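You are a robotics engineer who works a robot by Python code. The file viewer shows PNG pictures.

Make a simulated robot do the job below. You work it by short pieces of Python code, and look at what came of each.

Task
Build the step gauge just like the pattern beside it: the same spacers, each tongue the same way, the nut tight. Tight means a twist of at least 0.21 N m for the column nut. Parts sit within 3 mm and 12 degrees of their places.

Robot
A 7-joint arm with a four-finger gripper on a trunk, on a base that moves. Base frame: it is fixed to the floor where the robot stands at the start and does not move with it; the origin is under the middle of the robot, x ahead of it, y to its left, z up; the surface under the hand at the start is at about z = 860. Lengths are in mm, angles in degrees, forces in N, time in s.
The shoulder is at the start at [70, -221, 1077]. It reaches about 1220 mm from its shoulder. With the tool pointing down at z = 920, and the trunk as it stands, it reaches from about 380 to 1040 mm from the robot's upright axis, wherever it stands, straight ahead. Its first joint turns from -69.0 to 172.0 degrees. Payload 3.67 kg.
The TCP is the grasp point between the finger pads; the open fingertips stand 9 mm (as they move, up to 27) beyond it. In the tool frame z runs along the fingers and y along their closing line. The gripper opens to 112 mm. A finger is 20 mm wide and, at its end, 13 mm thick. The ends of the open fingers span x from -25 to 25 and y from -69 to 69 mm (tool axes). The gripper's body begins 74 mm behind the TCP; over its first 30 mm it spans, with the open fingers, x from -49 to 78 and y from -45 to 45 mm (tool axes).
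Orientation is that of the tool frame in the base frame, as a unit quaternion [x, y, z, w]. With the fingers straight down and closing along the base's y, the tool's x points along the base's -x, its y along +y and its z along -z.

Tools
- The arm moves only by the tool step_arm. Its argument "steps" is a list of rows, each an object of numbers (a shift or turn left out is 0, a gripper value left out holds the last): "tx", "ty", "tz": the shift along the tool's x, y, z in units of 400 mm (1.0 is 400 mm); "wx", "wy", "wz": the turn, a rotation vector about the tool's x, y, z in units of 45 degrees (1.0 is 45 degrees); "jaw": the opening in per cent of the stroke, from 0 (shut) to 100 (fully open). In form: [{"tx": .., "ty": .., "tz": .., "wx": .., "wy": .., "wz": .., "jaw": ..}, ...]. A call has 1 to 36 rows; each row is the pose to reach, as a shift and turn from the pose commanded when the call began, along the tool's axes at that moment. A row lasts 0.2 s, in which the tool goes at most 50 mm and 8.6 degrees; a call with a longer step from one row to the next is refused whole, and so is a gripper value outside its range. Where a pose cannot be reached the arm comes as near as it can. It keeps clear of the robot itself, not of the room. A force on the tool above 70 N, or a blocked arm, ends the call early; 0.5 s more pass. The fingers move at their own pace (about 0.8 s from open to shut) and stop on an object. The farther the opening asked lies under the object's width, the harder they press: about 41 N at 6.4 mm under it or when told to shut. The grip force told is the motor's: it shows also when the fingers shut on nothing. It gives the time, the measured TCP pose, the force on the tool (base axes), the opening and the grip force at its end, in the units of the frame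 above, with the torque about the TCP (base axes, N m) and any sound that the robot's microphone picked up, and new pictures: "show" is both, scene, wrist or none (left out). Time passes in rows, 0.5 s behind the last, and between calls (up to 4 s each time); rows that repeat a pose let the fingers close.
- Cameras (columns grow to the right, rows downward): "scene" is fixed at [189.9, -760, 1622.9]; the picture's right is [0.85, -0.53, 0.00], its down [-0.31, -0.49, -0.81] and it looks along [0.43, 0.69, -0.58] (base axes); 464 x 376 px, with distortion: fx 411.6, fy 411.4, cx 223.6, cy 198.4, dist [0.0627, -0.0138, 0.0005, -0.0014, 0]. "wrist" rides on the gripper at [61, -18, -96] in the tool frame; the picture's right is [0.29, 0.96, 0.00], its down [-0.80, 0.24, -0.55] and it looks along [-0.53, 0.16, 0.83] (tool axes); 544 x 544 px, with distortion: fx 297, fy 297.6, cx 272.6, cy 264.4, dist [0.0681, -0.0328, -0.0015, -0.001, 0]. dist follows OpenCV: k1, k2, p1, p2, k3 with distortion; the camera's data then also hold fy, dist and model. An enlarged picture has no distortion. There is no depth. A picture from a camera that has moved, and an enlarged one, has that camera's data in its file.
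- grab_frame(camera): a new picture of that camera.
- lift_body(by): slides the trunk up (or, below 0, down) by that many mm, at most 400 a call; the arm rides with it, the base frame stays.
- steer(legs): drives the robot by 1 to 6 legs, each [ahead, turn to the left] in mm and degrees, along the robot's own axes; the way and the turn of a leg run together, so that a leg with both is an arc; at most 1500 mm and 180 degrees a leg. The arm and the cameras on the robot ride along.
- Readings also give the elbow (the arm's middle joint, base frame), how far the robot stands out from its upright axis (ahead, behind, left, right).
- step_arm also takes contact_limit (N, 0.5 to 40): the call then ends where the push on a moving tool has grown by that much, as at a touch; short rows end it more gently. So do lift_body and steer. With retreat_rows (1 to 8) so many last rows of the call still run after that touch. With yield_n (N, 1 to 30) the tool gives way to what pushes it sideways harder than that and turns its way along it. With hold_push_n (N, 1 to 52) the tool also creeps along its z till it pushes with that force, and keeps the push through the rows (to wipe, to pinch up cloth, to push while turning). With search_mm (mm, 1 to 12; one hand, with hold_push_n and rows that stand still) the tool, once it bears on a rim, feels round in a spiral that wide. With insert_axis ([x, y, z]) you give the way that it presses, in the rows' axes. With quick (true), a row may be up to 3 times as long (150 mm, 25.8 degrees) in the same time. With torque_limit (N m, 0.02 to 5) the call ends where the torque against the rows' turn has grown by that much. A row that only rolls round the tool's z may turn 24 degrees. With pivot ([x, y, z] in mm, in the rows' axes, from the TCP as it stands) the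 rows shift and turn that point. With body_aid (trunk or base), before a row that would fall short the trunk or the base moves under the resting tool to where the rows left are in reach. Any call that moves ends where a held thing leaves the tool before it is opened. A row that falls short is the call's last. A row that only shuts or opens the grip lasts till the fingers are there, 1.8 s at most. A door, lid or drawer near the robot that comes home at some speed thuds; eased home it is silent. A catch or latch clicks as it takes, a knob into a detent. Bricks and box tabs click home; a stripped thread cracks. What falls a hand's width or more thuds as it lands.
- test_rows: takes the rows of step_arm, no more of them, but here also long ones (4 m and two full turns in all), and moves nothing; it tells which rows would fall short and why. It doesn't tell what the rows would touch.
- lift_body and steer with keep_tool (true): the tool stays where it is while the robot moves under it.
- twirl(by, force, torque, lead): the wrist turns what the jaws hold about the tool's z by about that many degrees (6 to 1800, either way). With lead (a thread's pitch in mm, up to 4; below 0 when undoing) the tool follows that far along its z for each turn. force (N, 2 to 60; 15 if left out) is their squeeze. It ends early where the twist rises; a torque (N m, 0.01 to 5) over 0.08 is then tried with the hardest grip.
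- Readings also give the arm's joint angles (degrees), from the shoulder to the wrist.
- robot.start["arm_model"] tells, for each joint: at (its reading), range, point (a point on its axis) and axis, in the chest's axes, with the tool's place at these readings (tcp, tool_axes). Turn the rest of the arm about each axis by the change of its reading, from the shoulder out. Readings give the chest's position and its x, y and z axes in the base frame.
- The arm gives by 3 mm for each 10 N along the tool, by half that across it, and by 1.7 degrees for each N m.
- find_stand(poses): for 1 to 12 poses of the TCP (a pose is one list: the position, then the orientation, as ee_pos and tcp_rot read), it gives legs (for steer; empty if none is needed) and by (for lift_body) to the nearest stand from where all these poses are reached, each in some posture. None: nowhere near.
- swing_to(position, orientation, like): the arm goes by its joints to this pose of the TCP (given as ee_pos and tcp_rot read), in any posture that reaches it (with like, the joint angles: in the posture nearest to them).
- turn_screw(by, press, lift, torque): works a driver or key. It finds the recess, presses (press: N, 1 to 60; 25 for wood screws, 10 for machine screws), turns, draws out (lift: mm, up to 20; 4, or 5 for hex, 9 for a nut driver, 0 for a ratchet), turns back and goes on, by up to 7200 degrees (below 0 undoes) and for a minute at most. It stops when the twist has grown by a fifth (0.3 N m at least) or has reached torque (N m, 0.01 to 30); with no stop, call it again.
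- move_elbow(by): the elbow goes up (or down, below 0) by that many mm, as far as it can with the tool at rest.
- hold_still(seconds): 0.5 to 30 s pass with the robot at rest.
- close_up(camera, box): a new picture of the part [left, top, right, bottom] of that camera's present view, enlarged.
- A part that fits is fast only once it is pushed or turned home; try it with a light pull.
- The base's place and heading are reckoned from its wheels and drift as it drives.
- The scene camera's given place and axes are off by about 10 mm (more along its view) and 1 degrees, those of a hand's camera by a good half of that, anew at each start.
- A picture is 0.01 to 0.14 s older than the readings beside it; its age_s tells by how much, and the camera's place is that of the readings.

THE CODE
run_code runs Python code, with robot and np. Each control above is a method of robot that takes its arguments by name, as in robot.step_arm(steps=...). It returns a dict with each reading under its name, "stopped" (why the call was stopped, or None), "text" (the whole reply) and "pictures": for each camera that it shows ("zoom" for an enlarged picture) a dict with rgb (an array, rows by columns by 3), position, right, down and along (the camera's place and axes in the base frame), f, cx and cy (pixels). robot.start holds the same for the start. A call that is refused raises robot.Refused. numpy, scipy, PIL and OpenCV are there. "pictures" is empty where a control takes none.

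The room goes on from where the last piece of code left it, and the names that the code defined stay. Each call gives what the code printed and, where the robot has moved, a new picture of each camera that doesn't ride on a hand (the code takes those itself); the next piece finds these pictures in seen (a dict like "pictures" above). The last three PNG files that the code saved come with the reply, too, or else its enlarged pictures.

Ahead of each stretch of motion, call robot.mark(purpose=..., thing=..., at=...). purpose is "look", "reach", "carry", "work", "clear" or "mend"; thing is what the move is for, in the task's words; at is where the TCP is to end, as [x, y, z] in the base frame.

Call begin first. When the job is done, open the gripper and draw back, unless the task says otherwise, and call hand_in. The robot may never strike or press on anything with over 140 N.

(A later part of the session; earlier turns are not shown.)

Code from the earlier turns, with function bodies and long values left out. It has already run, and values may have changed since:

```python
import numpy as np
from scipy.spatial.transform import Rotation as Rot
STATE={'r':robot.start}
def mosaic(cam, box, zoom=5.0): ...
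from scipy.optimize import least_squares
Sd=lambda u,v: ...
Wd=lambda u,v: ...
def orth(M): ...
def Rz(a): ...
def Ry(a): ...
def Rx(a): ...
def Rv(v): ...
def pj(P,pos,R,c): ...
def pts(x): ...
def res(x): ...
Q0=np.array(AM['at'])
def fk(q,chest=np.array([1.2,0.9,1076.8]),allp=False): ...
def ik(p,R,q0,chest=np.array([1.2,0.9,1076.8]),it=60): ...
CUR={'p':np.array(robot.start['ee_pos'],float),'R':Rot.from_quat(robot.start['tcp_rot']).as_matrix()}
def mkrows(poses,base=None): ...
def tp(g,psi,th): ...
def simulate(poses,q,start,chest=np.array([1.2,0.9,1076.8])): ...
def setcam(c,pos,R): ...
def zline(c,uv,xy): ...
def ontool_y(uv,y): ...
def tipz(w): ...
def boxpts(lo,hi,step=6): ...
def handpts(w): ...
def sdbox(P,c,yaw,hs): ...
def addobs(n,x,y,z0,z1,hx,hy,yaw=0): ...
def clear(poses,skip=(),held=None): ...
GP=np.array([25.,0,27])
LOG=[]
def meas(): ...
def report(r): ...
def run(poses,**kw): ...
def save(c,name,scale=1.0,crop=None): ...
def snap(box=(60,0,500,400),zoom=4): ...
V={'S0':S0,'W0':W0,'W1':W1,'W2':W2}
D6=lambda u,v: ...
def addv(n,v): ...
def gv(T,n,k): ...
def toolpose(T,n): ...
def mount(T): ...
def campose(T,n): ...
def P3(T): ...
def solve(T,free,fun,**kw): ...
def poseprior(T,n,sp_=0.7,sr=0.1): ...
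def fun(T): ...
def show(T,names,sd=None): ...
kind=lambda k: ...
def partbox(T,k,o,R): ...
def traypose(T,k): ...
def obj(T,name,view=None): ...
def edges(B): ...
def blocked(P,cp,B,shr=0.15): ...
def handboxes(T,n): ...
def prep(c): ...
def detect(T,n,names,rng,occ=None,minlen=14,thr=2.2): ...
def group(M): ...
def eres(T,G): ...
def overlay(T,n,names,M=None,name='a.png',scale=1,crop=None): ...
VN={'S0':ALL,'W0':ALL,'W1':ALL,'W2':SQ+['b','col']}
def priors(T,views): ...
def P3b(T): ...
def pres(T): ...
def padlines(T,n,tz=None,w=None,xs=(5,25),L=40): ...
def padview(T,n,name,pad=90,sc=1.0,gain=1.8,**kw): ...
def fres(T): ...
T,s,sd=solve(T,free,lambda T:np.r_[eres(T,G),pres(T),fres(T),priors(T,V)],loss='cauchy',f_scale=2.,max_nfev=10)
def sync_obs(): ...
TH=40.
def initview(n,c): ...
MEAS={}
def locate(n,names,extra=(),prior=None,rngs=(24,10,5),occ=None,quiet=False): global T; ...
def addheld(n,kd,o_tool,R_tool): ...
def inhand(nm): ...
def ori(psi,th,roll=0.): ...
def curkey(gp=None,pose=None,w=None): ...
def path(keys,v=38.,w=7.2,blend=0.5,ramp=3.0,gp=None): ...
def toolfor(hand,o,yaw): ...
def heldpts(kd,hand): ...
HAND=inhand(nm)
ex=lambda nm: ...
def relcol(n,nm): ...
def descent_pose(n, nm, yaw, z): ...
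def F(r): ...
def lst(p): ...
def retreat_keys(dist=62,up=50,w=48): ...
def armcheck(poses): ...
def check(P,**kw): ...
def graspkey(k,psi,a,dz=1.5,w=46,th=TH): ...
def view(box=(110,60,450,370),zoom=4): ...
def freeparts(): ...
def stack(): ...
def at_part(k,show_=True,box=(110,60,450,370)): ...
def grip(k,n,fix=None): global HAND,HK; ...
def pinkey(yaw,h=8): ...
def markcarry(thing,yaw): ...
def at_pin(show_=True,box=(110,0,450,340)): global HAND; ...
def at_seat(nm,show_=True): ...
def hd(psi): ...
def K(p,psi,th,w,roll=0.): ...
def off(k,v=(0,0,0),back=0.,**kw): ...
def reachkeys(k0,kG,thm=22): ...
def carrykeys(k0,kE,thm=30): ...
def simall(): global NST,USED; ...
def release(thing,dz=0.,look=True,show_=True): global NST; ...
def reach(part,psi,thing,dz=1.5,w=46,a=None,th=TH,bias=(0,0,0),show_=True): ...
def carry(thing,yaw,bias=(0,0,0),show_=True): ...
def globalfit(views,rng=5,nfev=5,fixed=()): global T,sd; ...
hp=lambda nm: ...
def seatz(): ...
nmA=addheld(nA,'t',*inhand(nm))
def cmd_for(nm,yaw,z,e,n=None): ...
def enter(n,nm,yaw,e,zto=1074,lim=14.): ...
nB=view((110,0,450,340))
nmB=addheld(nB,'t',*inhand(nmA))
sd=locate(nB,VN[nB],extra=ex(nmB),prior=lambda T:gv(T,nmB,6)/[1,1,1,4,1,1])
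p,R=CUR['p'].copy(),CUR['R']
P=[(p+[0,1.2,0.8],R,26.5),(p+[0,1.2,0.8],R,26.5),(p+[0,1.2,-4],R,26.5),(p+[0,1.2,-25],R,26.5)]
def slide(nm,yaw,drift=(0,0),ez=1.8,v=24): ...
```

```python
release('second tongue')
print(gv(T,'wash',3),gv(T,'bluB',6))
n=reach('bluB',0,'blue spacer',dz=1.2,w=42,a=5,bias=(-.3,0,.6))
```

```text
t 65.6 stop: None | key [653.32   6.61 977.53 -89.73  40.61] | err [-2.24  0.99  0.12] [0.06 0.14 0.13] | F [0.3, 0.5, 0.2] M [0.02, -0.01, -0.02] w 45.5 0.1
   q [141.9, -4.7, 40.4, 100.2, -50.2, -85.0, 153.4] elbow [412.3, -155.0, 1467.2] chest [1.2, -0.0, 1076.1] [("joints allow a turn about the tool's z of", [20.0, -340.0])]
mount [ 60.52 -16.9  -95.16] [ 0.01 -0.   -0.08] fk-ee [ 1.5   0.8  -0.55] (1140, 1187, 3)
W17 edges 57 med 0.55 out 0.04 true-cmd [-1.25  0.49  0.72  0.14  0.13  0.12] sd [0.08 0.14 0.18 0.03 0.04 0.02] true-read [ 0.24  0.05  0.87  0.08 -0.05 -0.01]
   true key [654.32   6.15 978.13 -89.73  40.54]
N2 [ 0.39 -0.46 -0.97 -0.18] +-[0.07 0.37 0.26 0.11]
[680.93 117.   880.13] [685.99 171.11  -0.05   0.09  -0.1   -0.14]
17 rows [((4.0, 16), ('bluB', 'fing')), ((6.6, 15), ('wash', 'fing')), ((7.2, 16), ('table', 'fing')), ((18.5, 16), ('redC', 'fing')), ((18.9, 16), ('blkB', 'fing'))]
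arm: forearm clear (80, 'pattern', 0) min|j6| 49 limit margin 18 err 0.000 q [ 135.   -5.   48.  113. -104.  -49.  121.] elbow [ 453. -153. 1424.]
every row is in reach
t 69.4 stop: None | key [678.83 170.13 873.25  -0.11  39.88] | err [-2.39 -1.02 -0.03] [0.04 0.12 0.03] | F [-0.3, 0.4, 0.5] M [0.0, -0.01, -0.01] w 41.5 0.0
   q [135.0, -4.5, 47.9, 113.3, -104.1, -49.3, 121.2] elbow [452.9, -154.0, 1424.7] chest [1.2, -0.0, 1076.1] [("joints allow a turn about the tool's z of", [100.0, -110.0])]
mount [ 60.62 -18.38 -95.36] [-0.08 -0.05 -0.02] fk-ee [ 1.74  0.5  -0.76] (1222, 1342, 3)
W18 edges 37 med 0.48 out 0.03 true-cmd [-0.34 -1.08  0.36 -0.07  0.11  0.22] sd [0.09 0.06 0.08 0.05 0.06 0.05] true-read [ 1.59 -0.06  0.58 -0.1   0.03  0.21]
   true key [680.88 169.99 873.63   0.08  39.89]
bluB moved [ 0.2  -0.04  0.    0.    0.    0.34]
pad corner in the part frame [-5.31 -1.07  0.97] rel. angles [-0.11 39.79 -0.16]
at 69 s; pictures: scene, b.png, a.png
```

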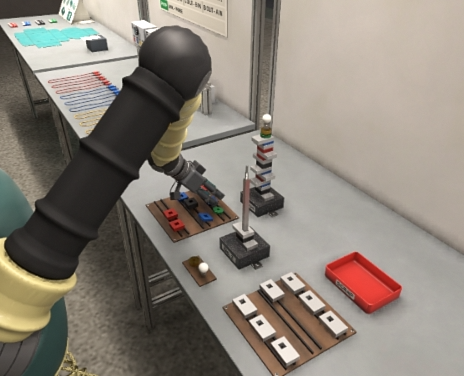

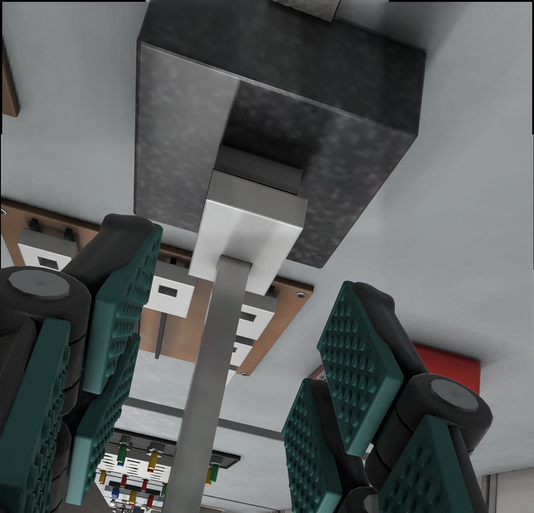

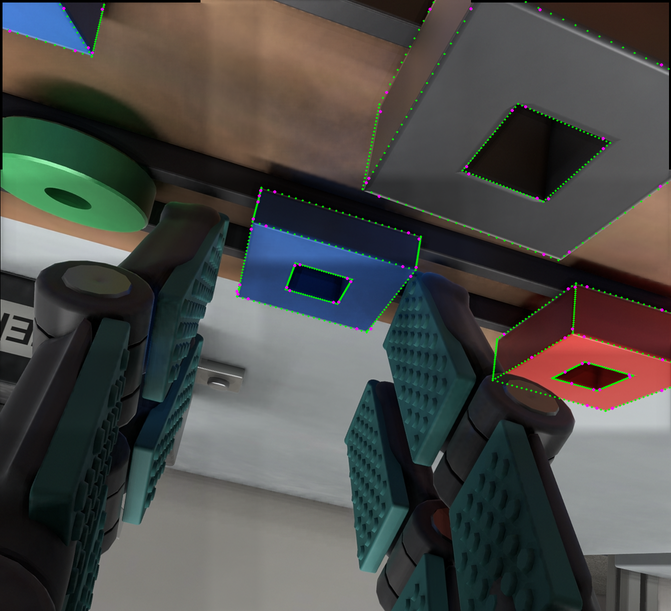

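```python
grip('bluB',n)
n,nm=carry('blue spacer',0,bias=(-.5,0,0.5))
```

```text
t 69.9 stop: None | key [679.03 170.03 873.25  -0.11  39.88] | err [-2.19 -1.12 -0.03] [0.04 0.12 0.03] | F [1.0, 0.1, 0.4] M [0.0, -0.02, -0.05] w 34.0 25.9
   q [135.0, -4.5, 47.9, 113.3, -104.1, -49.3, 121.1] elbow [452.9, -154.0, 1424.7] chest [1.2, -0.1, 1076.1] [('mean force', [0.14, -0.3, 0.32]), ("joints allow a turn about the tool's z of", [100.0, -110.0])]
16 rows [((6.5, 15), ('pin', 'held')), ((12.0, 15), ('pin', 'fing')), ((12.3, 0), ('table', 'held')), ((13.4, 0), ('table', 'fing')), ((14.4, 0), ('wash', 'fing'))]
arm: forearm clear (141, 'pin', 0) min|j6| 49 limit margin 13 err 0.000 q [156.  31.  50. 123. -83. -57.  82.] elbow [ 278. -466. 1488.]
every row is in reach
t 73.5 stop: None | key [ 649.23  -69.97 1141.15   -0.11   39.88] | err [-1.5  -1.03 -0.15] [ 0.04 -0.09  0.  ] | F [-0.5, 0.0, -0.1] M [0.01, 0.0, 0.03] w 34.0 39.9
   q [155.9, 31.5, 50.6, 123.7, -83.8, -57.8, 82.8] elbow [281.5, -467.5, 1486.8] chest [0.9, -0.3, 1076.6] [("joints allow a turn about the tool's z of", [90.0, -250.0])]
mount [ 61.51 -19.28 -94.93] [-0.11 -0.1  -0.1 ] fk-ee [ 0.24 -0.07 -0.04] (1330, 1344, 3)
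W19 edges 117 med 0.61 out 0.06 true-cmd [-1.93 -1.8  -0.3   0.11 -0.34  0.05] sd [0.17 0.07 0.15 0.02 0.03 0.03] true-read [-0.69 -0.3   0.49  0.12 -0.18  0.07]
   true key [ 648.96  -70.7  1141.     -0.06   40.13]
Hblu_W19 [ 0.36 -0.12 -0.15  0.17  0.36  0.29] +-[0.29 0.08 0.17 0.25 0.22 0.24]
hole-col [  -0.84   -1.85 1139.92] yaw,ry,rx [0.23 0.02 0.27]
at 73 s; pictures: scene, a.png
```

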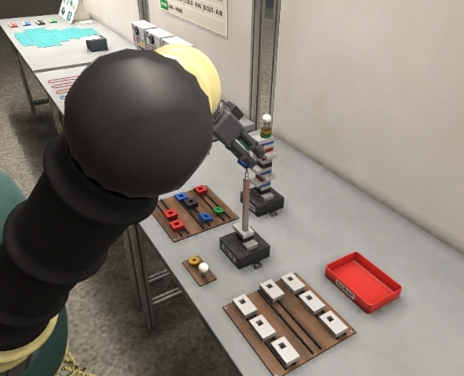

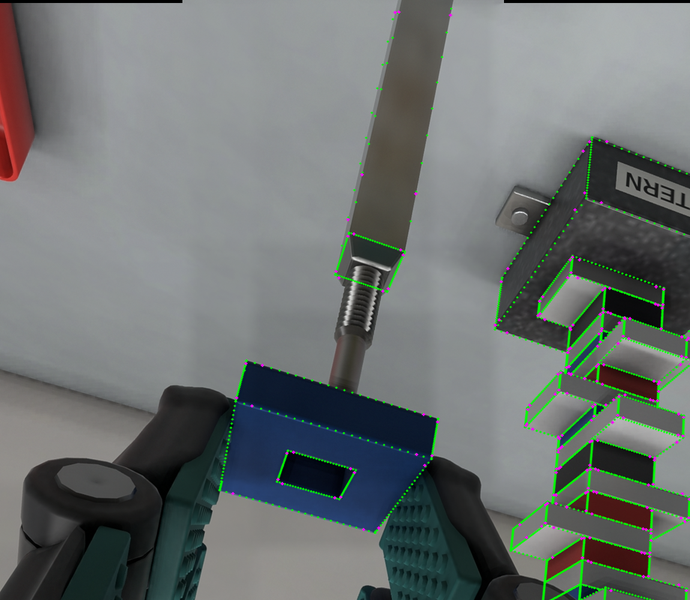

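```python
print([ (i,l[1]['t'],len(l[0]),bool(l[1]['stopped'])) for i,l in enumerate(LOG)])
VL={}
for n_ in V:
    if n_[0]=='W' and n_!='W0':
        for i,l in enumerate(LOG):
            if np.allclose(l[1]['ee_pos'],V[n_]['tp']): VL[n_]=i
def jtraj():
    q=Q0.copy(); out=[]; ch=np.array([0.8,-0.3,1076.8])
    for i,(ps,r) in enumerate(LOG):
        qs=[]
        for p,R,_ in ps:
            if r['stopped'] and p[2]<r['ee_pos'][2]: p=np.r_[p[:2],r['ee_pos'][2]]
            q,e=ik(p,R,q,ch); qs.append(q)
        out.append(np.array(qs))
    return out
QT=jtraj()
def playerr(b,c=None):
    qt=Q0.copy(); E=[]
    for qs in QT:
        for q in qs: qt=np.clip(qt,q-b,q+b)
        p1,R1=fk(qt); p0,R0=fk(qs[-1]); E.append(np.r_[p1-p0,np.degrees(Rot.from_matrix(R1@R0.T).as_rotvec())])
    return np.array(E)
use=[n_ for n_ in VL if n_ not in('W4','W6','W10','W14','W15')]
def ob(n_):
    e=gv(T,n_,6).copy()
    if n_ in('W1','W2'): e[:3]-=[1.6,0,-1.1]
    return e
def rs(x):
    E=playerr(np.abs(x[:7])); return np.concatenate([(E[VL[n_]]+np.r_[x[7:10]+(x[13:16] if VL[n_]>VL['W15'] else 0),x[10:13]]-ob(n_))/[.4,.4,.4,.07,.07,.07] for n_ in use]+[x[13:16]/.7])
s=least_squares(rs,np.r_[np.ones(7)*.08,np.zeros(9)]); print(s.x,s.cost, least_squares(lambda y:rs(np.r_[np.zeros(7),y]),np.zeros(9)).cost)
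E=playerr(np.abs(s.x[:7]))
for n_ in use: print(n_,ob(n_),E[VL[n_]]+s.x[7:13], np.array(LOG[VL[n_]][1]['joint angles'])-QT[VL[n_]][-1])
```

```text
[(0, 2.6, 10, False), (1, 5.8, 11, False), (2, 8.0, 8, False), (3, 9.2, 1, False), (4, 13.2, 17, False), (5, 23.4, 14, False), (6, 23.9, 1, False), (7, 26.8, 7, False), (8, 30.8, 17, False), (9, 32.5, 1, False), (10, 36.7, 18, False), (11, 40.0, 5, False), (12, 42.5, 12, False), (13, 44.3, 5, False), (14, 47.1, 10, False), (15, 48.2, 1, False), (16, 55.0, 31, False), (17, 57.8, 5, True), (18, 58.9, 2, True), (19, 60.7, 4, False), (20, 63.9, 12, False), (21, 65.6, 5, False), (22, 69.4, 17, False), (23, 69.9, 1, False), (24, 73.5, 16, False)]
[ 0.01  0.03 -0.    0.01  0.04  0.03  0.06 -0.49 -0.06  0.24  0.08 -0.04  0.17 -0.14 -0.14  0.14] 223.23678605022886 223.13745461066478
W1 [ 0.12 -2.93 -2.2   0.48  0.07  0.07] [-0.63  0.08  0.26  0.06  0.02  0.1 ] [-11.63   9.89  16.47  -0.15 -13.64  -9.24  11.73]
W2 [-1.11  0.34 -0.04  0.01 -0.07  0.02] [-0.33  0.06  0.32  0.03 -0.05  0.12] [-14.17   4.43  18.11  -0.11  -5.36  -4.52   4.87]
W3 [-1.05  0.18  0.79  0.31  0.18  0.14] [-0.63 -0.17  0.29  0.12  0.04  0.1 ] [-11.29   3.95  14.92  -0.08  -4.72  -3.98   4.21]
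W5 [-2.82 -0.08 -0.39 -0.28 -0.09  0.04] [-0.65  0.17  0.29  0.05  0.04  0.14] [ -7.95   4.36  11.54   0.37 -10.15  -3.15   8.95]
W7 [-0.75  0.23  1.05  0.11  0.01  0.26] [-0.46  0.18  0.13  0.05 -0.02  0.14] [ -7.96   4.98  11.35   0.09 -10.6   -4.02   8.89]
W8 [ 0.34 -0.05  1.17 -0.13  0.09 -0.03] [-0.46 -0.29  0.38  0.07  0.05  0.09] [ -1.9    1.5    2.03  -0.11 -18.66  -1.55  17.68]
W9 [-2.17 -0.22  0.8   0.12  0.01  0.24] [-0.65  0.17  0.28  0.05  0.04  0.14] [ -9.28   4.33  13.07  -0.04 -10.32  -4.1    9.01]
W11 [-0.85  0.91  0.56 -0.19 -0.09  0.08] [-0.45  0.17  0.11  0.04 -0.04  0.14] [ -9.76   5.15  13.4    0.18 -11.38  -4.77   9.48]
W12 [ 0.55  0.13 -0.24  0.06 -0.05  0.25] [-0.6  -0.2   0.31  0.12  0.04  0.1 ] [-13.1    4.93  16.82  -0.14  -7.07  -4.85   5.64]
W13 [ 0.4   1.42  1.14  0.17 -0.06  0.25] [-0.55 -0.25  0.48  0.1   0.02  0.18] [ -8.09  11.97  13.8   -0.12 -12.49 -10.62  11.21]
W16 [ 0.37 -0.45  2.09  0.19  0.19  0.08] [-0.54 -0.18  0.44  0.1   0.02  0.15] [ -7.55  13.2   11.64  -0.03 -14.37 -12.14  11.12]
W17 [-1.25  0.49  0.72  0.14  0.13  0.12] [-0.3  -0.21  0.24  0.11 -0.1   0.14] [ -7.87  11.2   11.29  -0.01 -13.1  -10.28  10.68]
W18 [-0.34 -1.08  0.36 -0.07  0.11  0.22] [-0.52 -0.15  0.36  0.09 -0.    0.18] [-12.27  13.41  11.04   0.17  -7.15 -19.    -5.46]
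W19 [-1.93 -1.8  -0.3   0.11 -0.34  0.05] [-0.51 -0.32  0.38  0.07 -0.02  0.16] [ -9.01   8.32  11.42   0.27  -7.65 -12.25   3.  ]
at 73 s; pictures: none, as the robot has not moved
```

```python
EMEAN=np.array([-0.5,0.,0.4])
def eguess(n): return EMEAN+0.45*(gv(T,n,6)[:3]-EMEAN)
r=enter(n,nm,0,eguess(n),lim=18.)
if not r['stopped'] and np.linalg.norm(F(r))<12:
    r=slide(nm,0,ez=0.8); n2,nm2=at_seat(nm)
```

```text
t 76.7 stop: None | key [ 649.19  -70.34 1073.15   -0.15   39.99] | err [-1.64 -2.4  -1.85] [ 0.15 -0.    0.28] | F [0.7, 0.3, -0.3] M [0.0, 0.01, 0.0] w 34.0 40.3
   q [152.5, 29.8, 47.6, 127.7, -92.2, -54.4, 91.3] elbow [306.5, -457.5, 1479.1] chest [-0.7, -0.2, 1078.0] [("joints allow a turn about the tool's z of", [80.0, -260.0])]
relief [0. 0.] [((0.8, 8), ('N2', 'fing')), ((6.0, 10), ('col', 'fing')), ((8.0, 1), ('pin', 'fing')), ((10.7, 10), ('col', 'body'))]
arm: forearm clear (82, 'pin', 10) min|j6| 52 limit margin 12 err 0.000 q [ 142.   26.   43.  132. -112.  -53.  109.] elbow [ 384. -428. 1439.]
t 78.9 stop: None | key [649.53 -67.5  940.45  -0.    39.88] | err [-1.24  0.4  -0.13] [0.22 0.11 0.43] | F [-0.4, -0.4, -1.1] M [-0.01, 0.01, 0.0] w 34.0 40.0
   q [142.1, 26.3, 42.8, 132.6, -112.4, -52.6, 109.3] elbow [384.1, -429.8, 1436.5] chest [-0.7, -0.2, 1078.1] [('mean force', [0.3, 0.04, 0.2]), ("joints allow a turn about the tool's z of", [70.0, -240.0])]
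mount [ 60.77 -18.2  -95.86] [ 0.02 -0.09  0.01] fk-ee [-1.28 -0.53 -0.31] (1064, 1187, 3)
W20 edges 29 med 0.70 out 0.10 true-cmd [-0.88 -0.56  0.88  0.25  0.04  0.38] sd [0.16 0.05 0.13 0.04 0.1  0.07] true-read [ 0.13 -1.01  1.1   0.04 -0.07 -0.01]
   true key [649.93 -68.43 941.45  -0.05  39.95]
Hblu_W20 [-0.06  0.    0.02  0.08  0.16  0.18] 
hole-col [  0.07   0.41 940.37] yaw,ry,rx [0.42 0.36 0.28]
seat 940.2751623614797
at 79 s; pictures: scene, a.png
```

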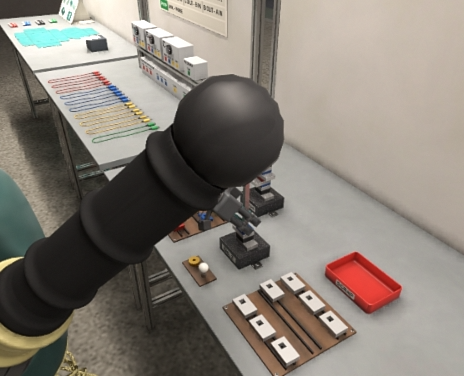

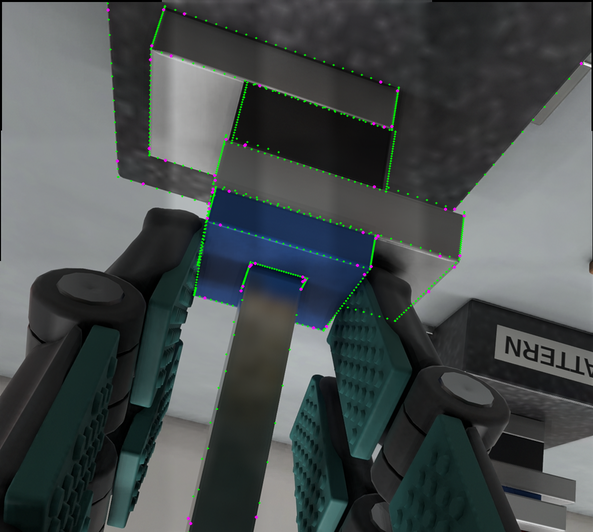

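```python
def report(r):
    p,R=meas()
    print('t',r['t'],'STOP '+r['stopped'][:60] if r['stopped'] else '','key',curkey(pose=(p,R))[:5],'err',p-CUR['p'],'F',F(r),'M',r['moment'],'w',r['grip_width'],r['gripper_force'],'q',np.round(r['joint angles']).astype(int),[(k,v) for k,v in r.items() if k not in robot.start and k not in('text','mean force') and not k.startswith('joints allow')])
def snap(box=(60,0,500,400),zoom=4):
    c=mosaic('wrist',list(box),zoom); c['cmd']=(CUR['p'].copy(),CUR['R'].copy()); return c
def check(P,**kw):
    print(len(P),'rows',[(c[0][0],c[1][0]) for c in clear(P,**kw)[:5]]); armcheck(P); t=robot.test_rows(steps=mkrows(P[:36]))['text']
    if t!='every row is in reach': print(t); raise RuntimeError('reach')
release('blue spacer',dz=0.6)
n=reach('t22',90,'third tongue',dz=2,bias=EMEAN)
```

```text
t 80.6  key [587.   -67.29 989.15  -0.62  39.99] err [-1.84  0.14 -1.43] F [-0.5  0.   0.1] M [0.01, -0.02, -0.05] w 45.5 0.0 q [ 150   28   46  138 -104  -55  108] []
W21 edges 37 med 0.69 out 0.16 true-cmd [-1.36 -0.99  0.47  0.3  -0.22 -0.2 ] sd [0.34 0.11 0.25 0.04 0.14 0.06] true-read [-0.48 -1.07  1.43  0.1  -0.2   0.  ]
   true key [587.62 -68.36 991.04  -0.63  40.2 ]
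N3 [ 0.18  0.02 -0.66 -0.24] +-[0.35 0.07 0.25 0.21]
18 rows [(5.5, 't22'), (8.3, 'table'), (21.4, 't21'), (28.1, 'col'), (44.9, 'table')]
arm: forearm clear (150, 'pin', 2) min|j6| 46 limit margin 6 err 0.000 q [124.  70.  47. 102. -41. -64. -76.] elbow [ 249. -701. 1172.]
t 85.1  key [ 685.8  -379.38  872.35   89.62   39.87] err [-0.07  0.42 -1.85] F [ 0.2  0.5 -0.7] M [0.0, -0.04, 0.01] w 45.5 0.0 q [125  70  47 102 -42 -64 -76] []
W22 edges 42 med 0.34 out 0.00 true-cmd [-0.    0.65 -1.64 -0.18  0.14 -0.15] sd [0.09 0.16 0.08 0.04 0.03 0.05] true-read [-0.54  0.36  0.49 -0.04 -0.04  0.06]
   true key [ 685.87 -379.19  872.56   89.78   39.82]
t22 moved [-0.15  0.22  0.    0.    0.   -0.04]
pad corner in the part frame [  0.57 -11.69  -0.05] rel. angles [89.89 39.87  0.18]
at 85 s; pictures: scene, b.png, a.png
```

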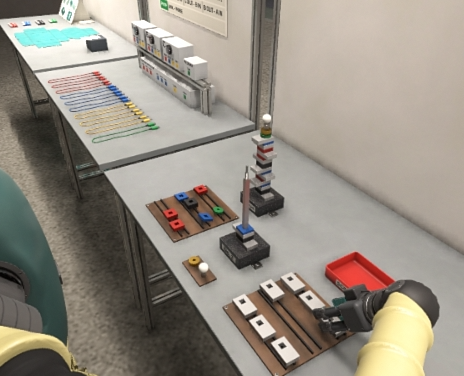

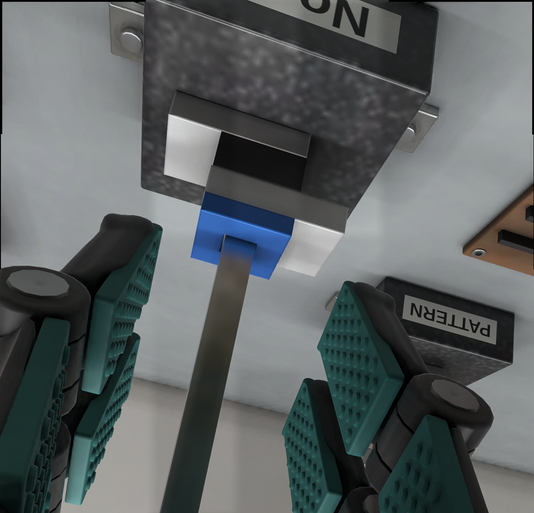

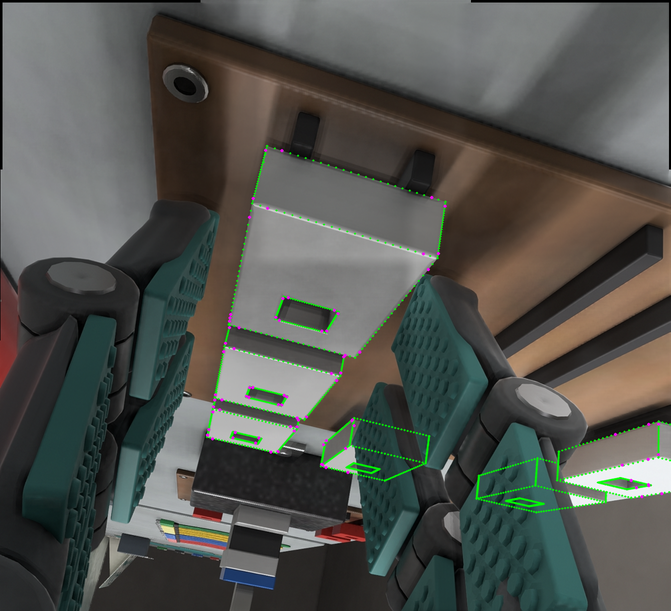

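```python
def put(part,n,thing,yaw,ez=0.8):
    global r,nm,npin,n2,nm2
    grip(part,n)
    npin,nm=carry(thing,yaw,bias=EMEAN,show_=False)
    d=gv(T,nm,6); B=obj(T,nm,npin); o=B['o'][:2]-gv(T,'b',2)
    assert np.abs(d[:3]).max()<2.0 and np.abs(d[3:]).max()<3 and np.abs(o).max()<3.5,(d,o)
    r=enter(npin,nm,yaw,eguess(npin),lim=18.)
    assert not r['stopped'] and np.linalg.norm(F(r))<14
    r=slide(nm,yaw,ez=ez); n2,nm2=at_seat(nm)
put('t22',n,'third tongue',-90)
```

```text
t 87.0  key [ 686.62 -379.3   872.05   89.75   39.84] err [ 0.83  0.52 -2.15] F [ 0.   -0.17  0.02] M [-0.03, 0.04, -0.01] w 33.8 40.1 q [125  70  47 102 -42 -64 -76] []
18 rows [(6.6, 'pin'), (13.6, 'pin'), (14.3, 'table'), (14.5, 'table'), (15.8, 't21')]
arm: forearm clear (161, 'table', 0) min|j6| 47 limit margin 5 err 0.000 q [164.  24.  41. 124. -78. -47.  81.] elbow [ 229. -416. 1535.]
t 91.0  key [ 643.56  -69.3  1142.25   -0.07   39.77] err [-0.68 -0.45  1.85] F [ 0.4  0.4 -1.9] M [0.01, -0.02, 0.01] w 33.8 40.1 q [156  32  51 124 -83 -58  83] []
W23 edges 119 med 0.59 out 0.06 true-cmd [-1.97 -0.04  1.45  0.2  -0.14  0.2 ] sd [0.18 0.07 0.16 0.02 0.03 0.03] true-read [-0.76 -0.81 -0.33  0.06 -0.19  0.11]
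   true key [ 642.41  -68.87 1141.85    0.09   40.01]
Ht_W23 [ 0.25  0.04  0.52 -0.1  -0.21  0.06] +-[0.09 0.22 0.11 0.14 0.22 0.14]
hole-col [  -1.35   -0.13 1142.44] yaw,ry,rx [-89.85  -0.01   0.04]
t 94.2  key [ 642.89  -67.92 1073.85   -0.51   39.99] err [-2.04  0.91  1.31] F [ 3.4 -2.1  0.3] M [-0.04, -0.11, 0.0] w 33.8 40.4 q [154  30  47 128 -92 -54  92] []
relief [ 0.66 -0.46] [((-0.9, 10), ('N3', 'fing')), ((6.8, 2), ('col', 'fing')), ((7.4, 10), ('N2', 'fing')), ((8.8, 0), ('pin', 'fing'))]
arm: forearm clear (88, 'pin', 10) min|j6| 52 limit margin 11 err 0.000 q [ 143.   26.   43.  133. -111.  -52.  109.] elbow [ 377. -430. 1445.]
t 96.4  key [643.4  -68.15 947.65  -0.28  39.99] err [-2.2   0.97  0.59] F [0.31 3.47 0.37] M [0.11, -0.03, 0.03] w 33.8 40.2 q [ 143   27   43  133 -112  -53  109] []
W24 edges 28 med 0.51 out 0.07 true-cmd [-1.87 -0.    1.4   0.21 -0.01  0.07] sd [0.16 0.05 0.14 0.04 0.08 0.07] true-read [-0.08 -0.6   1.05  0.01 -0.03 -0.03]
   true key [643.68 -69.07 948.46  -0.2   39.91]
Ht_W24 [-0.09 -0.26  0.01 -0.44  0.1   0.16] 
hole-col [ -0.34  -0.3  949.04] yaw,ry,rx [-89.98   0.2   -0.5 ]
seat 948.4309876590011
at 96 s; pictures: scene, a.png
```

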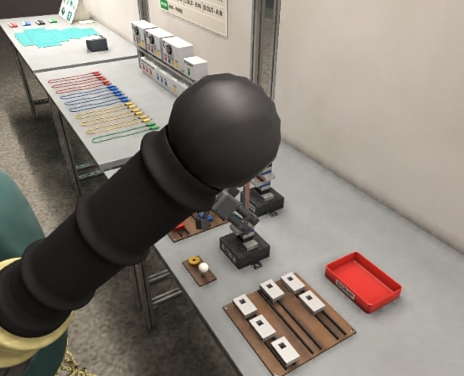

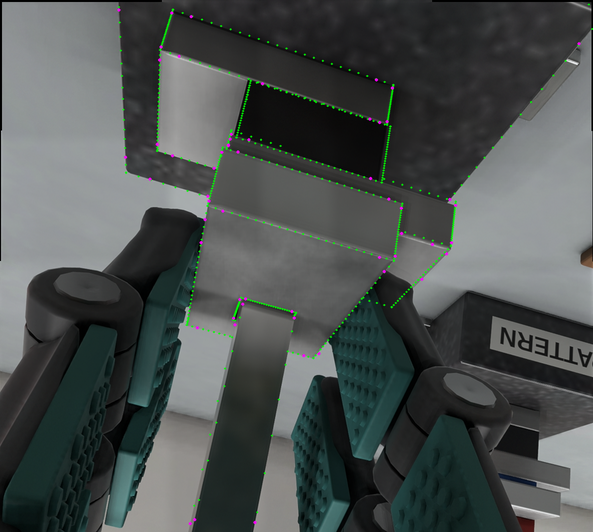

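```python
release('third tongue',dz=0.3)
n=reach('redC',0,'red spacer',dz=2.5,w=44,a=6,bias=(-.4,-.4,.3))
```

```text
t 98.5  key [580.83 -67.78 998.35  -0.25  39.88] err [-2.7   0.98  1.29] F [ 0.4 -0.5  0.4] M [0.0, -0.02, -0.01] w 45.6 0.1 q [ 151   29   46  139 -103  -55  108] []
W25 edges 35 med 1.23 out 0.23 true-cmd [-2.77  0.68  2.74  0.32 -0.    0.06] sd [0.24 0.1  0.21 0.04 0.08 0.06] true-read [-0.02 -0.66  0.91  0.08 -0.05 -0.  ]
   true key [580.77 -68.02 999.8   -0.21  39.9 ]
N4 [ 0.08 -0.22 -1.09  0.  ] +-[0.35 0.1  0.27 0.23]
14 rows [(4.6, 'redC'), (8.8, 'table'), (19.7, 'blkB'), (28.3, 'redB'), (31.0, 'col')]
arm: forearm clear (144, 'redB', 13) min|j6| 55 limit margin 5 err 0.000 q [ 130.   -8.   54.  106. -101.  -55.  118.] elbow [ 475. -121. 1391.]
t 102.2  key [679.63 239.36 873.25  -0.15  39.88] err [-0.68 -2.11 -1.5 ] F [ 0.7  0.2 -1.1] M [-0.01, 0.0, -0.01] w 44.3 0.0 q [ 130   -8   54  106 -101  -55  118] []
W26 edges 26 med 0.44 out 0.00 true-cmd [ 0.48 -1.61 -1.49  0.04  0.09  0.12] sd [0.11 0.07 0.09 0.07 0.07 0.07] true-read [ 1.11 -0.32  0.31  0.03  0.02  0.01]
   true key [680.81 239.93 873.26  -0.02  39.91]
redC moved [ 0.42 -0.33  0.    0.    0.    0.16]
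pad corner in the part frame [-5.6  -0.84  0.71] rel. angles [-0.04 39.93  0.05]
at 102 s; pictures: scene, b.png, a.png
```

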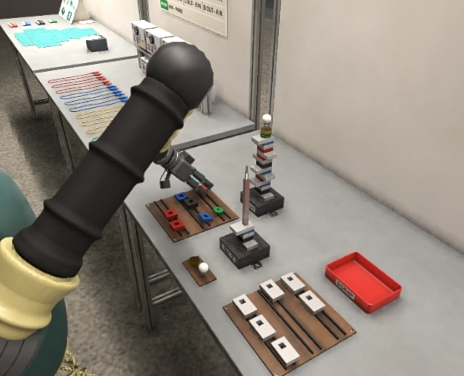

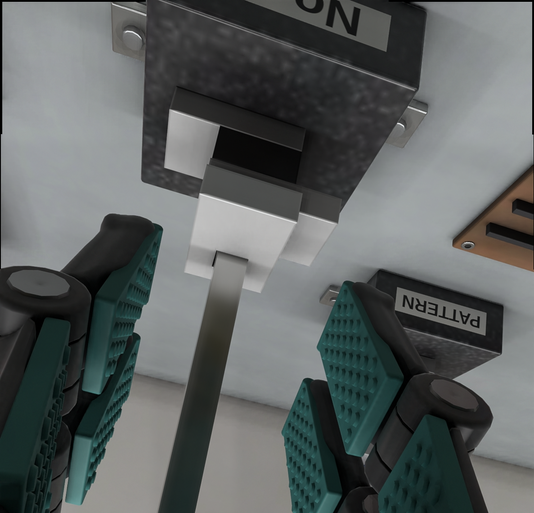

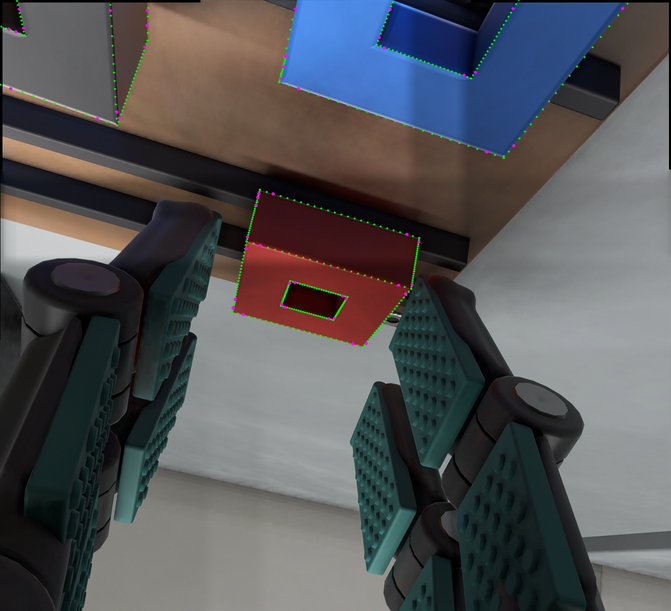

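```python
EMEAN=np.array([-1.3,-0.3,0.8])
put('redC',n,'red spacer',0,ez=1.0)
```

```text
t 102.8  key [679.93 239.3  873.25  -0.    39.88] err [-0.38 -2.21 -1.5 ] F [-0.07  0.11  0.62] M [-0.01, 0.01, 0.04] w 34.0 25.9 q [ 130   -8   54  106 -101  -55  118] []
17 rows [(6.2, 'pin'), (11.4, 'pin'), (14.2, 'table'), (15.0, 'table'), (25.9, 'blkB')]
arm: forearm clear (150, 'redB', 0) min|j6| 55 limit margin 15 err 0.000 q [151.  34.  56. 124. -87. -63.  83.] elbow [ 305. -489. 1459.]
t 107.2  key [ 650.83  -68.5  1137.85   -0.     39.88] err [-0.32  0.16 -2.9 ] F [-0.7 -0.5 -0.4] M [-0.01, -0.02, -0.03] w 34.0 39.4 q [151  34  56 124 -87 -63  83] []
W27 edges 115 med 0.60 out 0.07 true-cmd [-0.06 -1.28 -2.73  0.19 -0.06  0.14] sd [0.16 0.07 0.15 0.02 0.03 0.02] true-read [-0.05 -0.93  0.06  0.12 -0.17  0.02]
   true key [ 651.16  -69.82 1138.02    0.03   39.99]
Hred_W27 [ 0.22 -0.12 -0.11  0.27  0.1   0.09] +-[0.29 0.1  0.15 0.28 0.21 0.31]
hole-col [   1.5    -0.96 1137.21] yaw,ry,rx [0.11 0.04 0.46]
t 110.2  key [ 650.19  -67.66 1074.23    0.03   40.6 ] err [-0.57  0.42 -1.35] F [ 4.8 -2.4  2.1] M [-0.05, -0.15, 0.02] w 34.0 39.6 q [148  33  53 128 -95 -60  91] []
relief [ 0.87 -0.51] [((0.4, 9), ('N4', 'fing')), ((6.4, 3), ('col', 'fing')), ((8.4, 1), ('pin', 'fing')), ((10.3, 5), ('col', 'body'))]
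arm: forearm clear (85, 'pin', 9) min|j6| 58 limit margin 12 err 0.000 q [ 139.   30.   49.  132. -110.  -58.  104.] elbow [ 390. -461. 1414.]
t 112.3  key [650.13 -69.   959.85  -0.12  39.88] err [-1.04 -0.37 -0.28] F [ 0.55 -0.23 -0.42] M [-0.02, 0.0, 0.02] w 34.0 40.1 q [ 140   31   49  132 -110  -58  104] []
W28 edges 31 med 0.55 out 0.06 true-cmd [-1.54 -0.24  1.29  0.04 -0.2   0.16] sd [0.14 0.05 0.12 0.04 0.06 0.07] true-read [-0.28 -0.53  1.15 -0.   -0.33 -0.06]
   true key [649.85 -68.88 961.41  -0.11  40.21]
Hred_W28 [ 0.02  0.   -0.02  0.18 -0.07  0.04] 
hole-col [  0.22  -0.04 960.59] yaw,ry,rx [ 0.01 -0.24  0.13]
seat 960.3160412283287
at 112 s; pictures: scene, a.png
```

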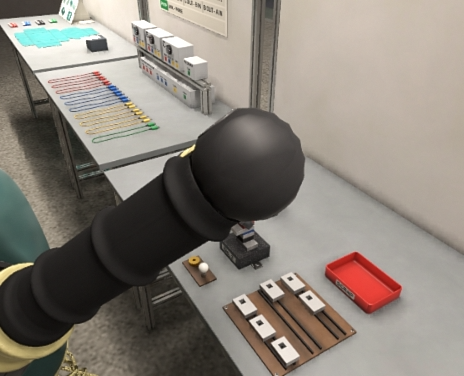

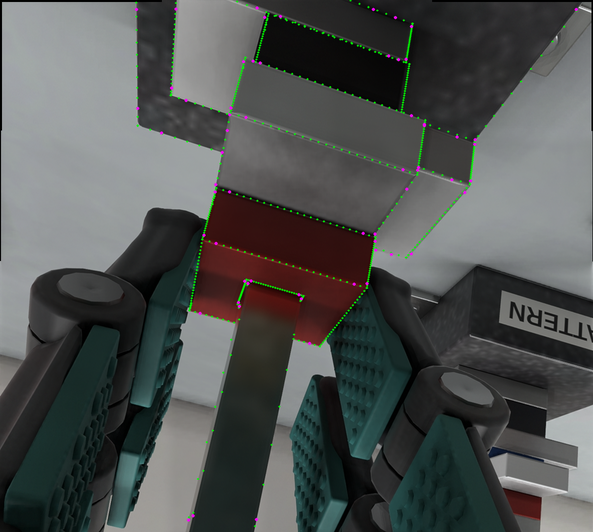

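```python
def pinkey(yaw,h=10):
    bx,by,byaw=gv(T,'b',3); return curkey(pose=toolfor(HAND,(bx,by,1133.6+h),byaw+yaw))
release('red spacer',dz=0.3)
n=reach('t21',90,'fourth tongue',dz=2.5,bias=(0,0.2,-0.4),show_=False)
```

```text
t 114.1  key [ 587.03  -65.6  1009.95   -0.12   39.88] err [-2.14  2.74 -0.18] F [ 1.1 -0.6 -0.6] M [-0.05, 0.0, 0.0] w 45.7 0.1 q [ 146   32   52  138 -102  -61  104] []
W29 edges 39 med 0.60 out 0.06 true-cmd [-2.42  2.12  0.12  0.08 -0.2   0.21] sd [0.25 0.09 0.17 0.03 0.08 0.06] true-read [-1.07 -0.57 -0.07  0.03 -0.32 -0.  ]
   true key [ 586.96  -66.21 1010.24   -0.06   40.21]
N5 [ 0.12  0.04 -1.1   0.27] +-[0.33 0.08 0.24 0.26]
18 rows [(6.0, 't21'), (9.8, 'table'), (22.9, 't20'), (26.7, 't10'), (27.6, 'col')]
arm: forearm clear (145, 'scrap', 17) min|j6| 53 limit margin 6 err 0.000 q [118.  68.  55. 107. -45. -60. -69.] elbow [ 277. -692. 1165.]
t 118.0  key [ 683.13 -310.53  874.45   89.9    39.95] err [-2.3  -0.2  -1.29] F [-0.4  0.  -0.7] M [-0.01, 0.03, 0.0] w 45.7 0.1 q [118  68  56 107 -45 -60 -68] []
W30 edges 30 med 0.38 out 0.05 true-cmd [-3.11  0.13  0.25 -0.08 -0.06  0.  ] sd [0.1  0.24 0.1  0.06 0.04 0.07] true-read [-0.89  0.03  1.16 -0.03 -0.09 -0.02]
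   true key [ 682.32 -310.21  875.99   89.94   39.92]
t21 moved [-0.14  0.09  0.    0.    0.   -0.1 ]
pad corner in the part frame [ -2.92 -12.22   3.15] rel. angles [90.1  39.92 -0.09]
at 118 s; pictures: scene, b.png
```

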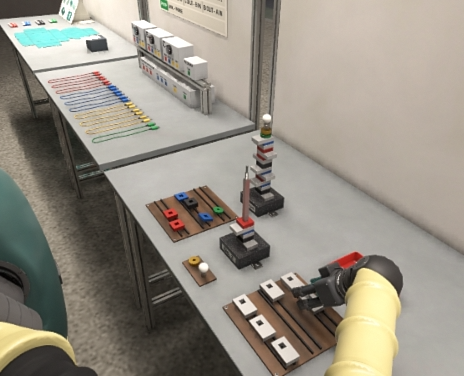

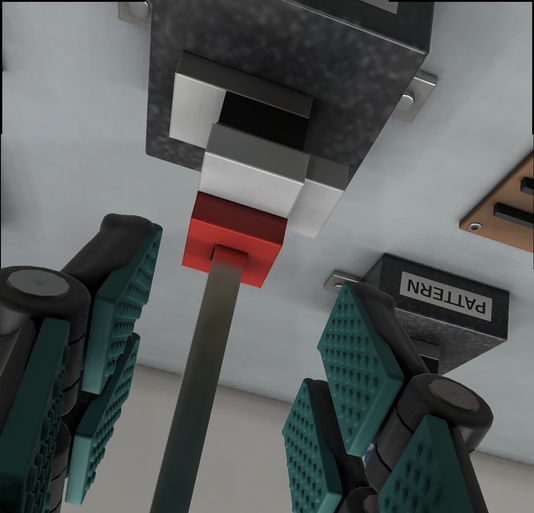

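```python
EMEAN=np.array([-1.2,0.1,0.5])
put('t21',n,'fourth tongue',0,ez=1.3)
```

```text
t 119.0  key [ 683.22 -310.38  874.15   90.13   40.02] err [-2.1  -0.1  -1.59] F [-0.38 -0.09  0.13] M [-0.01, 0.0, -0.03] w 33.8 40.6 q [118  68  56 107 -45 -60 -68] []
16 rows [(9.3, 'pin'), (12.5, 'table'), (15.7, 't20'), (15.8, 'table'), (17.1, 'pin')]
arm: forearm clear (151, 'scrap', 0) min|j6| 60 limit margin 35 err 0.000 q [133.  49.  66. 108. -35. -60. -42.] elbow [ 349. -591. 1321.]
t 122.5  key [ 654.33  -81.83 1146.35   89.95   39.95] err [-2.26 -0.57  0.09] F [ 0.6 -0.2 -0.7] M [-0.02, 0.03, 0.0] w 33.8 40.5 q [134  49  66 108 -34 -60 -43] []
W31 edges 113 med 0.47 out 0.04 true-cmd [-2.3  -1.27 -0.3   0.24 -0.05  0.2 ] sd [0.08 0.13 0.1  0.02 0.01 0.01] true-read [-0.41 -1.12 -0.3   0.13 -0.15  0.05]
   true key [ 654.4   -82.41 1145.95   90.09   40.15]
Ht_W31 [ 0.26 -0.17  0.47 -0.5  -0.31  0.38] +-[0.1  0.26 0.14 0.22 0.34 0.16]
hole-col [  -0.84   -1.38 1143.32] yaw,ry,rx [ 0.47 -0.37 -0.27]
t 125.7  key [ 654.82  -81.65 1077.14   89.37   40.38] err [-1.94 -1.11  0.7 ] F [ 1.2  1.  -1.8] M [0.03, -0.06, -0.02] w 33.8 40.5 q [130  50  63 112 -38 -54 -44] []
relief [0. 0.] [((1.9, 7), ('N5', 'fing')), ((5.4, 2), ('col', 'fing')), ((7.4, 0), ('pin', 'fing')), ((13.9, 9), ('N4', 'fing'))]
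arm: forearm clear (96, 'pin', 7) min|j6| 46 limit margin 28 err 0.000 q [125.  50.  59. 116. -43. -46. -46.] elbow [ 374. -603. 1264.]
t 127.8  key [654.12 -80.35 975.14  89.37  40.38] err [-2.64  0.19  1.52] F [ 1.58  0.17 -1.12] M [0.03, -0.1, -0.02] w 33.8 40.2 q [125  50  59 116 -43 -46 -46] []
W32 edges 39 med 0.66 out 0.09 true-cmd [-1.96 -0.02  1.21 -0.06  0.04  0.03] sd [0.07 0.16 0.14 0.05 0.05 0.03] true-read [ 0.37 -0.42  0.27 -0.11 -0.04  0.01]
   true key [654.83 -80.65 974.83  89.44  40.24]
Ht_W32 [ 0.01  0.04  0.    0.08 -0.1  -0.03] 
hole-col [ -0.29   0.42 972.21] yaw,ry,rx [-0.21 -0.04 -0.1 ]
seat 972.3088770776421
at 128 s; pictures: scene, a.png
```

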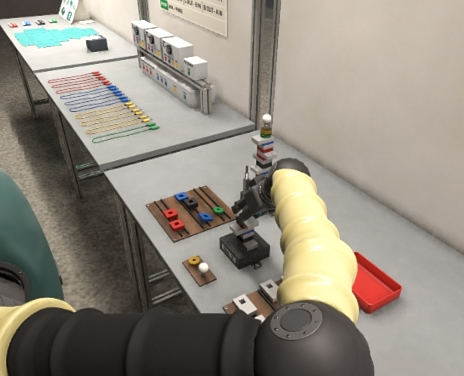

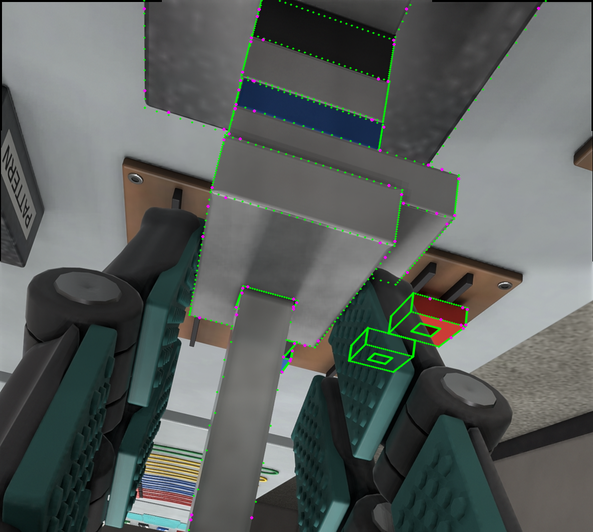

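```python
def graspkey(k,psi,a,dz=1.5,w=46,th=TH):
    o,Rp=traypose(T,k)
    if k!='bluT': Rp=Rz(gv(T,k,6)[5])
    R=Rp@ori(psi,th); g=o+Rp@(-a*hd(psi)+[0,0,dz])
    return curkey(pose=(g-R@GP,R),w=w)
print(gv(T,'bluT',6),graspkey('bluT',0,6))
release('fourth tongue',dz=0.)
n=reach('bluT',0,'tilted blue spacer',dz=1.6,w=47,a=6,bias=(0,-.8,-.3))
```

```text
[629.66 106.61  -0.04   1.65  21.63   3.3 ] [624.64 106.27 876.29   2.69  18.37  46.     1.54]
t 129.5  key [ 654.14 -142.43 1025.63   89.45   40.56] err [-2.01 -0.01  2.02] F [-1.2  0.3  0.4] M [0.02, 0.0, -0.01] w 45.5 0.0 q [128  56  61 114 -41 -55 -48] []
W33 edges 68 med 0.64 out 0.04 true-cmd [-1.14  0.51  1.46 -0.    0.02 -0.  ] sd [0.07 0.13 0.18 0.03 0.03 0.02] true-read [ 0.31 -0.01  0.14 -0.14 -0.   -0.11]
   true key [ 655.01 -142.08 1025.08   89.41   40.3 ]
N6 [ 0.04  0.13 -1.06 -1.16] +-[0.07 0.3  0.24 0.12]
19 rows [(5.6, 'bluT'), (9.9, 'table'), (9.9, 'wash'), (24.4, 'blkB'), (31.6, 'col')]
arm: forearm clear (106, 'pin', 18) min|j6| 31 limit margin 10 err 0.000 q [143.  -2.  39. 115. -65. -31.  85.] elbow [ 403. -179. 1477.]
t 133.8  key [622.57 107.96 875.75   2.93  18.23] err [-2.02  0.91 -0.97] F [ 0.4 -1.1 -0.3] M [0.03, -0.02, 0.02] w 46.3 0.1 q [143  -2  39 116 -64 -31  85] []
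W34 edges 23 med 0.26 out 0.00 true-cmd [-0.84  0.5  -0.27  0.12  0.14  0.22] sd [0.19 0.23 0.25 0.08 0.08 0.08] true-read [ 1.24 -0.82  0.73  0.02 -0.02 -0.02]
   true key [623.76 107.59 876.45   2.9   18.24]
bluT moved [-0.09 -0.28 -0.08 -0.15  0.09  0.1 ]
pad corner in the part frame [-6.74  1.64  1.41] rel. angles [ 0.15 39.96  0.23]
at 134 s; pictures: scene, b.png, a.png
```

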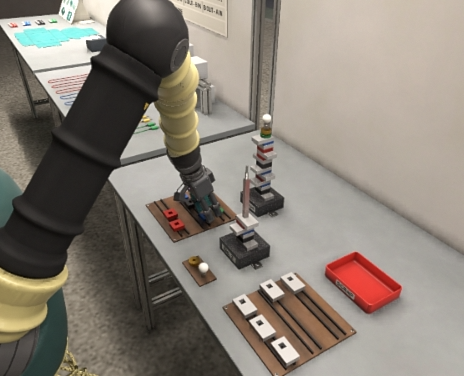

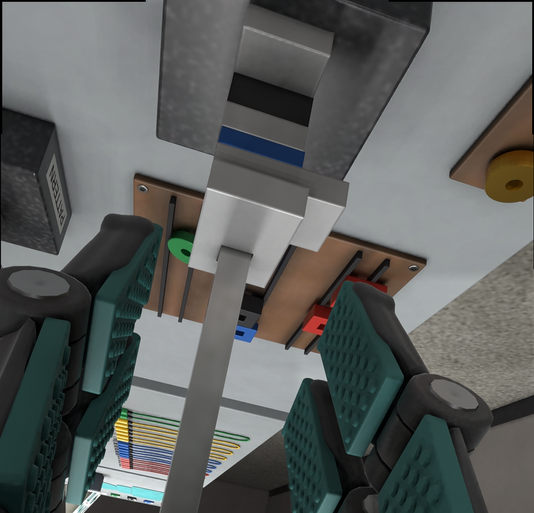

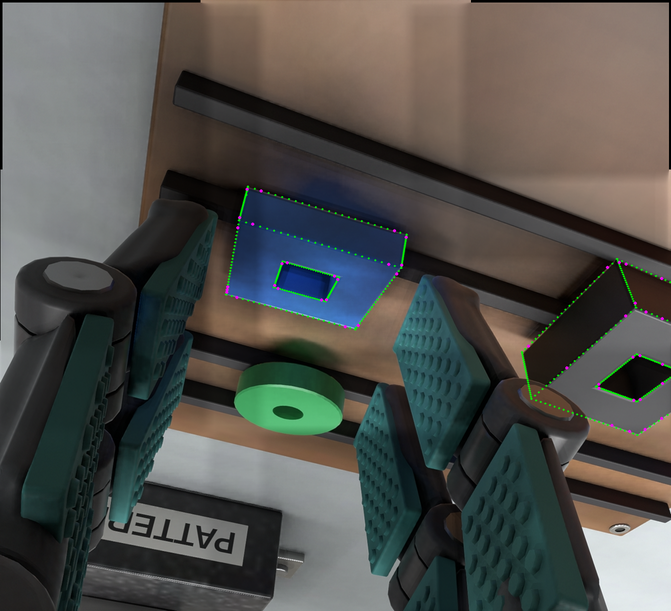

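```python
EMEAN=np.array([-1.4,-0.3,0.6])
put('bluT',n,'tilted blue spacer',0,ez=0.8)
```

```text
t 134.3  key [623.37 106.76 876.35   2.93  18.23] err [-1.22 -0.29 -0.37] F [0.09 0.14 0.14] M [0.02, 0.0, -0.01] w 33.8 26.2 q [143  -2  39 116 -64 -31  84] []
15 rows [(6.1, 'table'), (9.2, 'pin'), (14.0, 'pin'), (14.8, 'wash'), (16.1, 'table')]
arm: forearm clear (108, 'pin', 0) min|j6| 32 limit margin 3 err 0.000 q [166.  22.  38. 123. -75. -44.  79.] elbow [ 215. -393. 1550.]
t 137.8  key [ 648.56  -69.03 1146.05    0.04   39.77] err [-1.47 -0.44  1.65] F [ 0.  -0.9  0.3] M [0.0, -0.03, 0.01] w 33.8 39.6 q [156  32  51 123 -83 -58  82] []
W35 edges 121 med 0.54 out 0.06 true-cmd [-2.31 -0.97  0.86  0.17  0.02  0.17] sd [0.15 0.07 0.15 0.02 0.03 0.02] true-read [-1.08 -0.31 -0.52  0.08 -0.15  0.01]
   true key [ 647.83  -69.52 1145.26    0.06   39.94]
Hblu_W35 [ 1.   -0.17 -0.39  0.1  -0.02  0.02] +-[0.35 0.08 0.2  0.25 0.22 0.24]
hole-col [   0.09   -0.71 1143.47] yaw,ry,rx [ 0.08 -0.01  0.28]
t 141.0  key [ 649.16  -68.8  1076.95   -0.     39.77] err [-0.29 -0.69  1.87] F [-1.   0.9  0.4] M [-0.01, 0.07, 0.02] w 33.8 40.0 q [152  30  48 128 -92 -55  91] []
relief [0. 0.] [((1.6, 6), ('N6', 'fing')), ((6.2, 3), ('col', 'fing')), ((8.3, 2), ('pin', 'fing')), ((13.8, 8), ('N5', 'fing'))]
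arm: forearm clear (94, 'pin', 8) min|j6| 53 limit margin 13 err 0.000 q [ 146.   27.   44.  131. -105.  -53.  103.] elbow [ 356. -439. 1456.]
t 142.9  key [647.43 -69.   986.95  -0.    39.88] err [-2.09 -0.89  1.53] F [-0.83  0.13 -0.04] M [0.0, 0.04, -0.01] w 33.8 39.9 q [ 146   28   44  132 -105  -53  103] []
W36 edges 35 med 0.54 out 0.01 true-cmd [-1.78 -0.43  0.83  0.21 -0.2   0.26] sd [0.14 0.04 0.13 0.03 0.07 0.07] true-read [-0.21 -0.5  -0.1  -0.01 -0.32  0.05]
   true key [647.9  -68.54 986.25   0.05  40.14]
Hblu_W36 [ 0.04  0.03 -0.07  0.03 -0.08  0.19] 
hole-col [  0.2    0.29 984.41] yaw,ry,rx [ 0.26 -0.29  0.16]
seat 984.430967515735
at 143 s; pictures: scene, a.png
```

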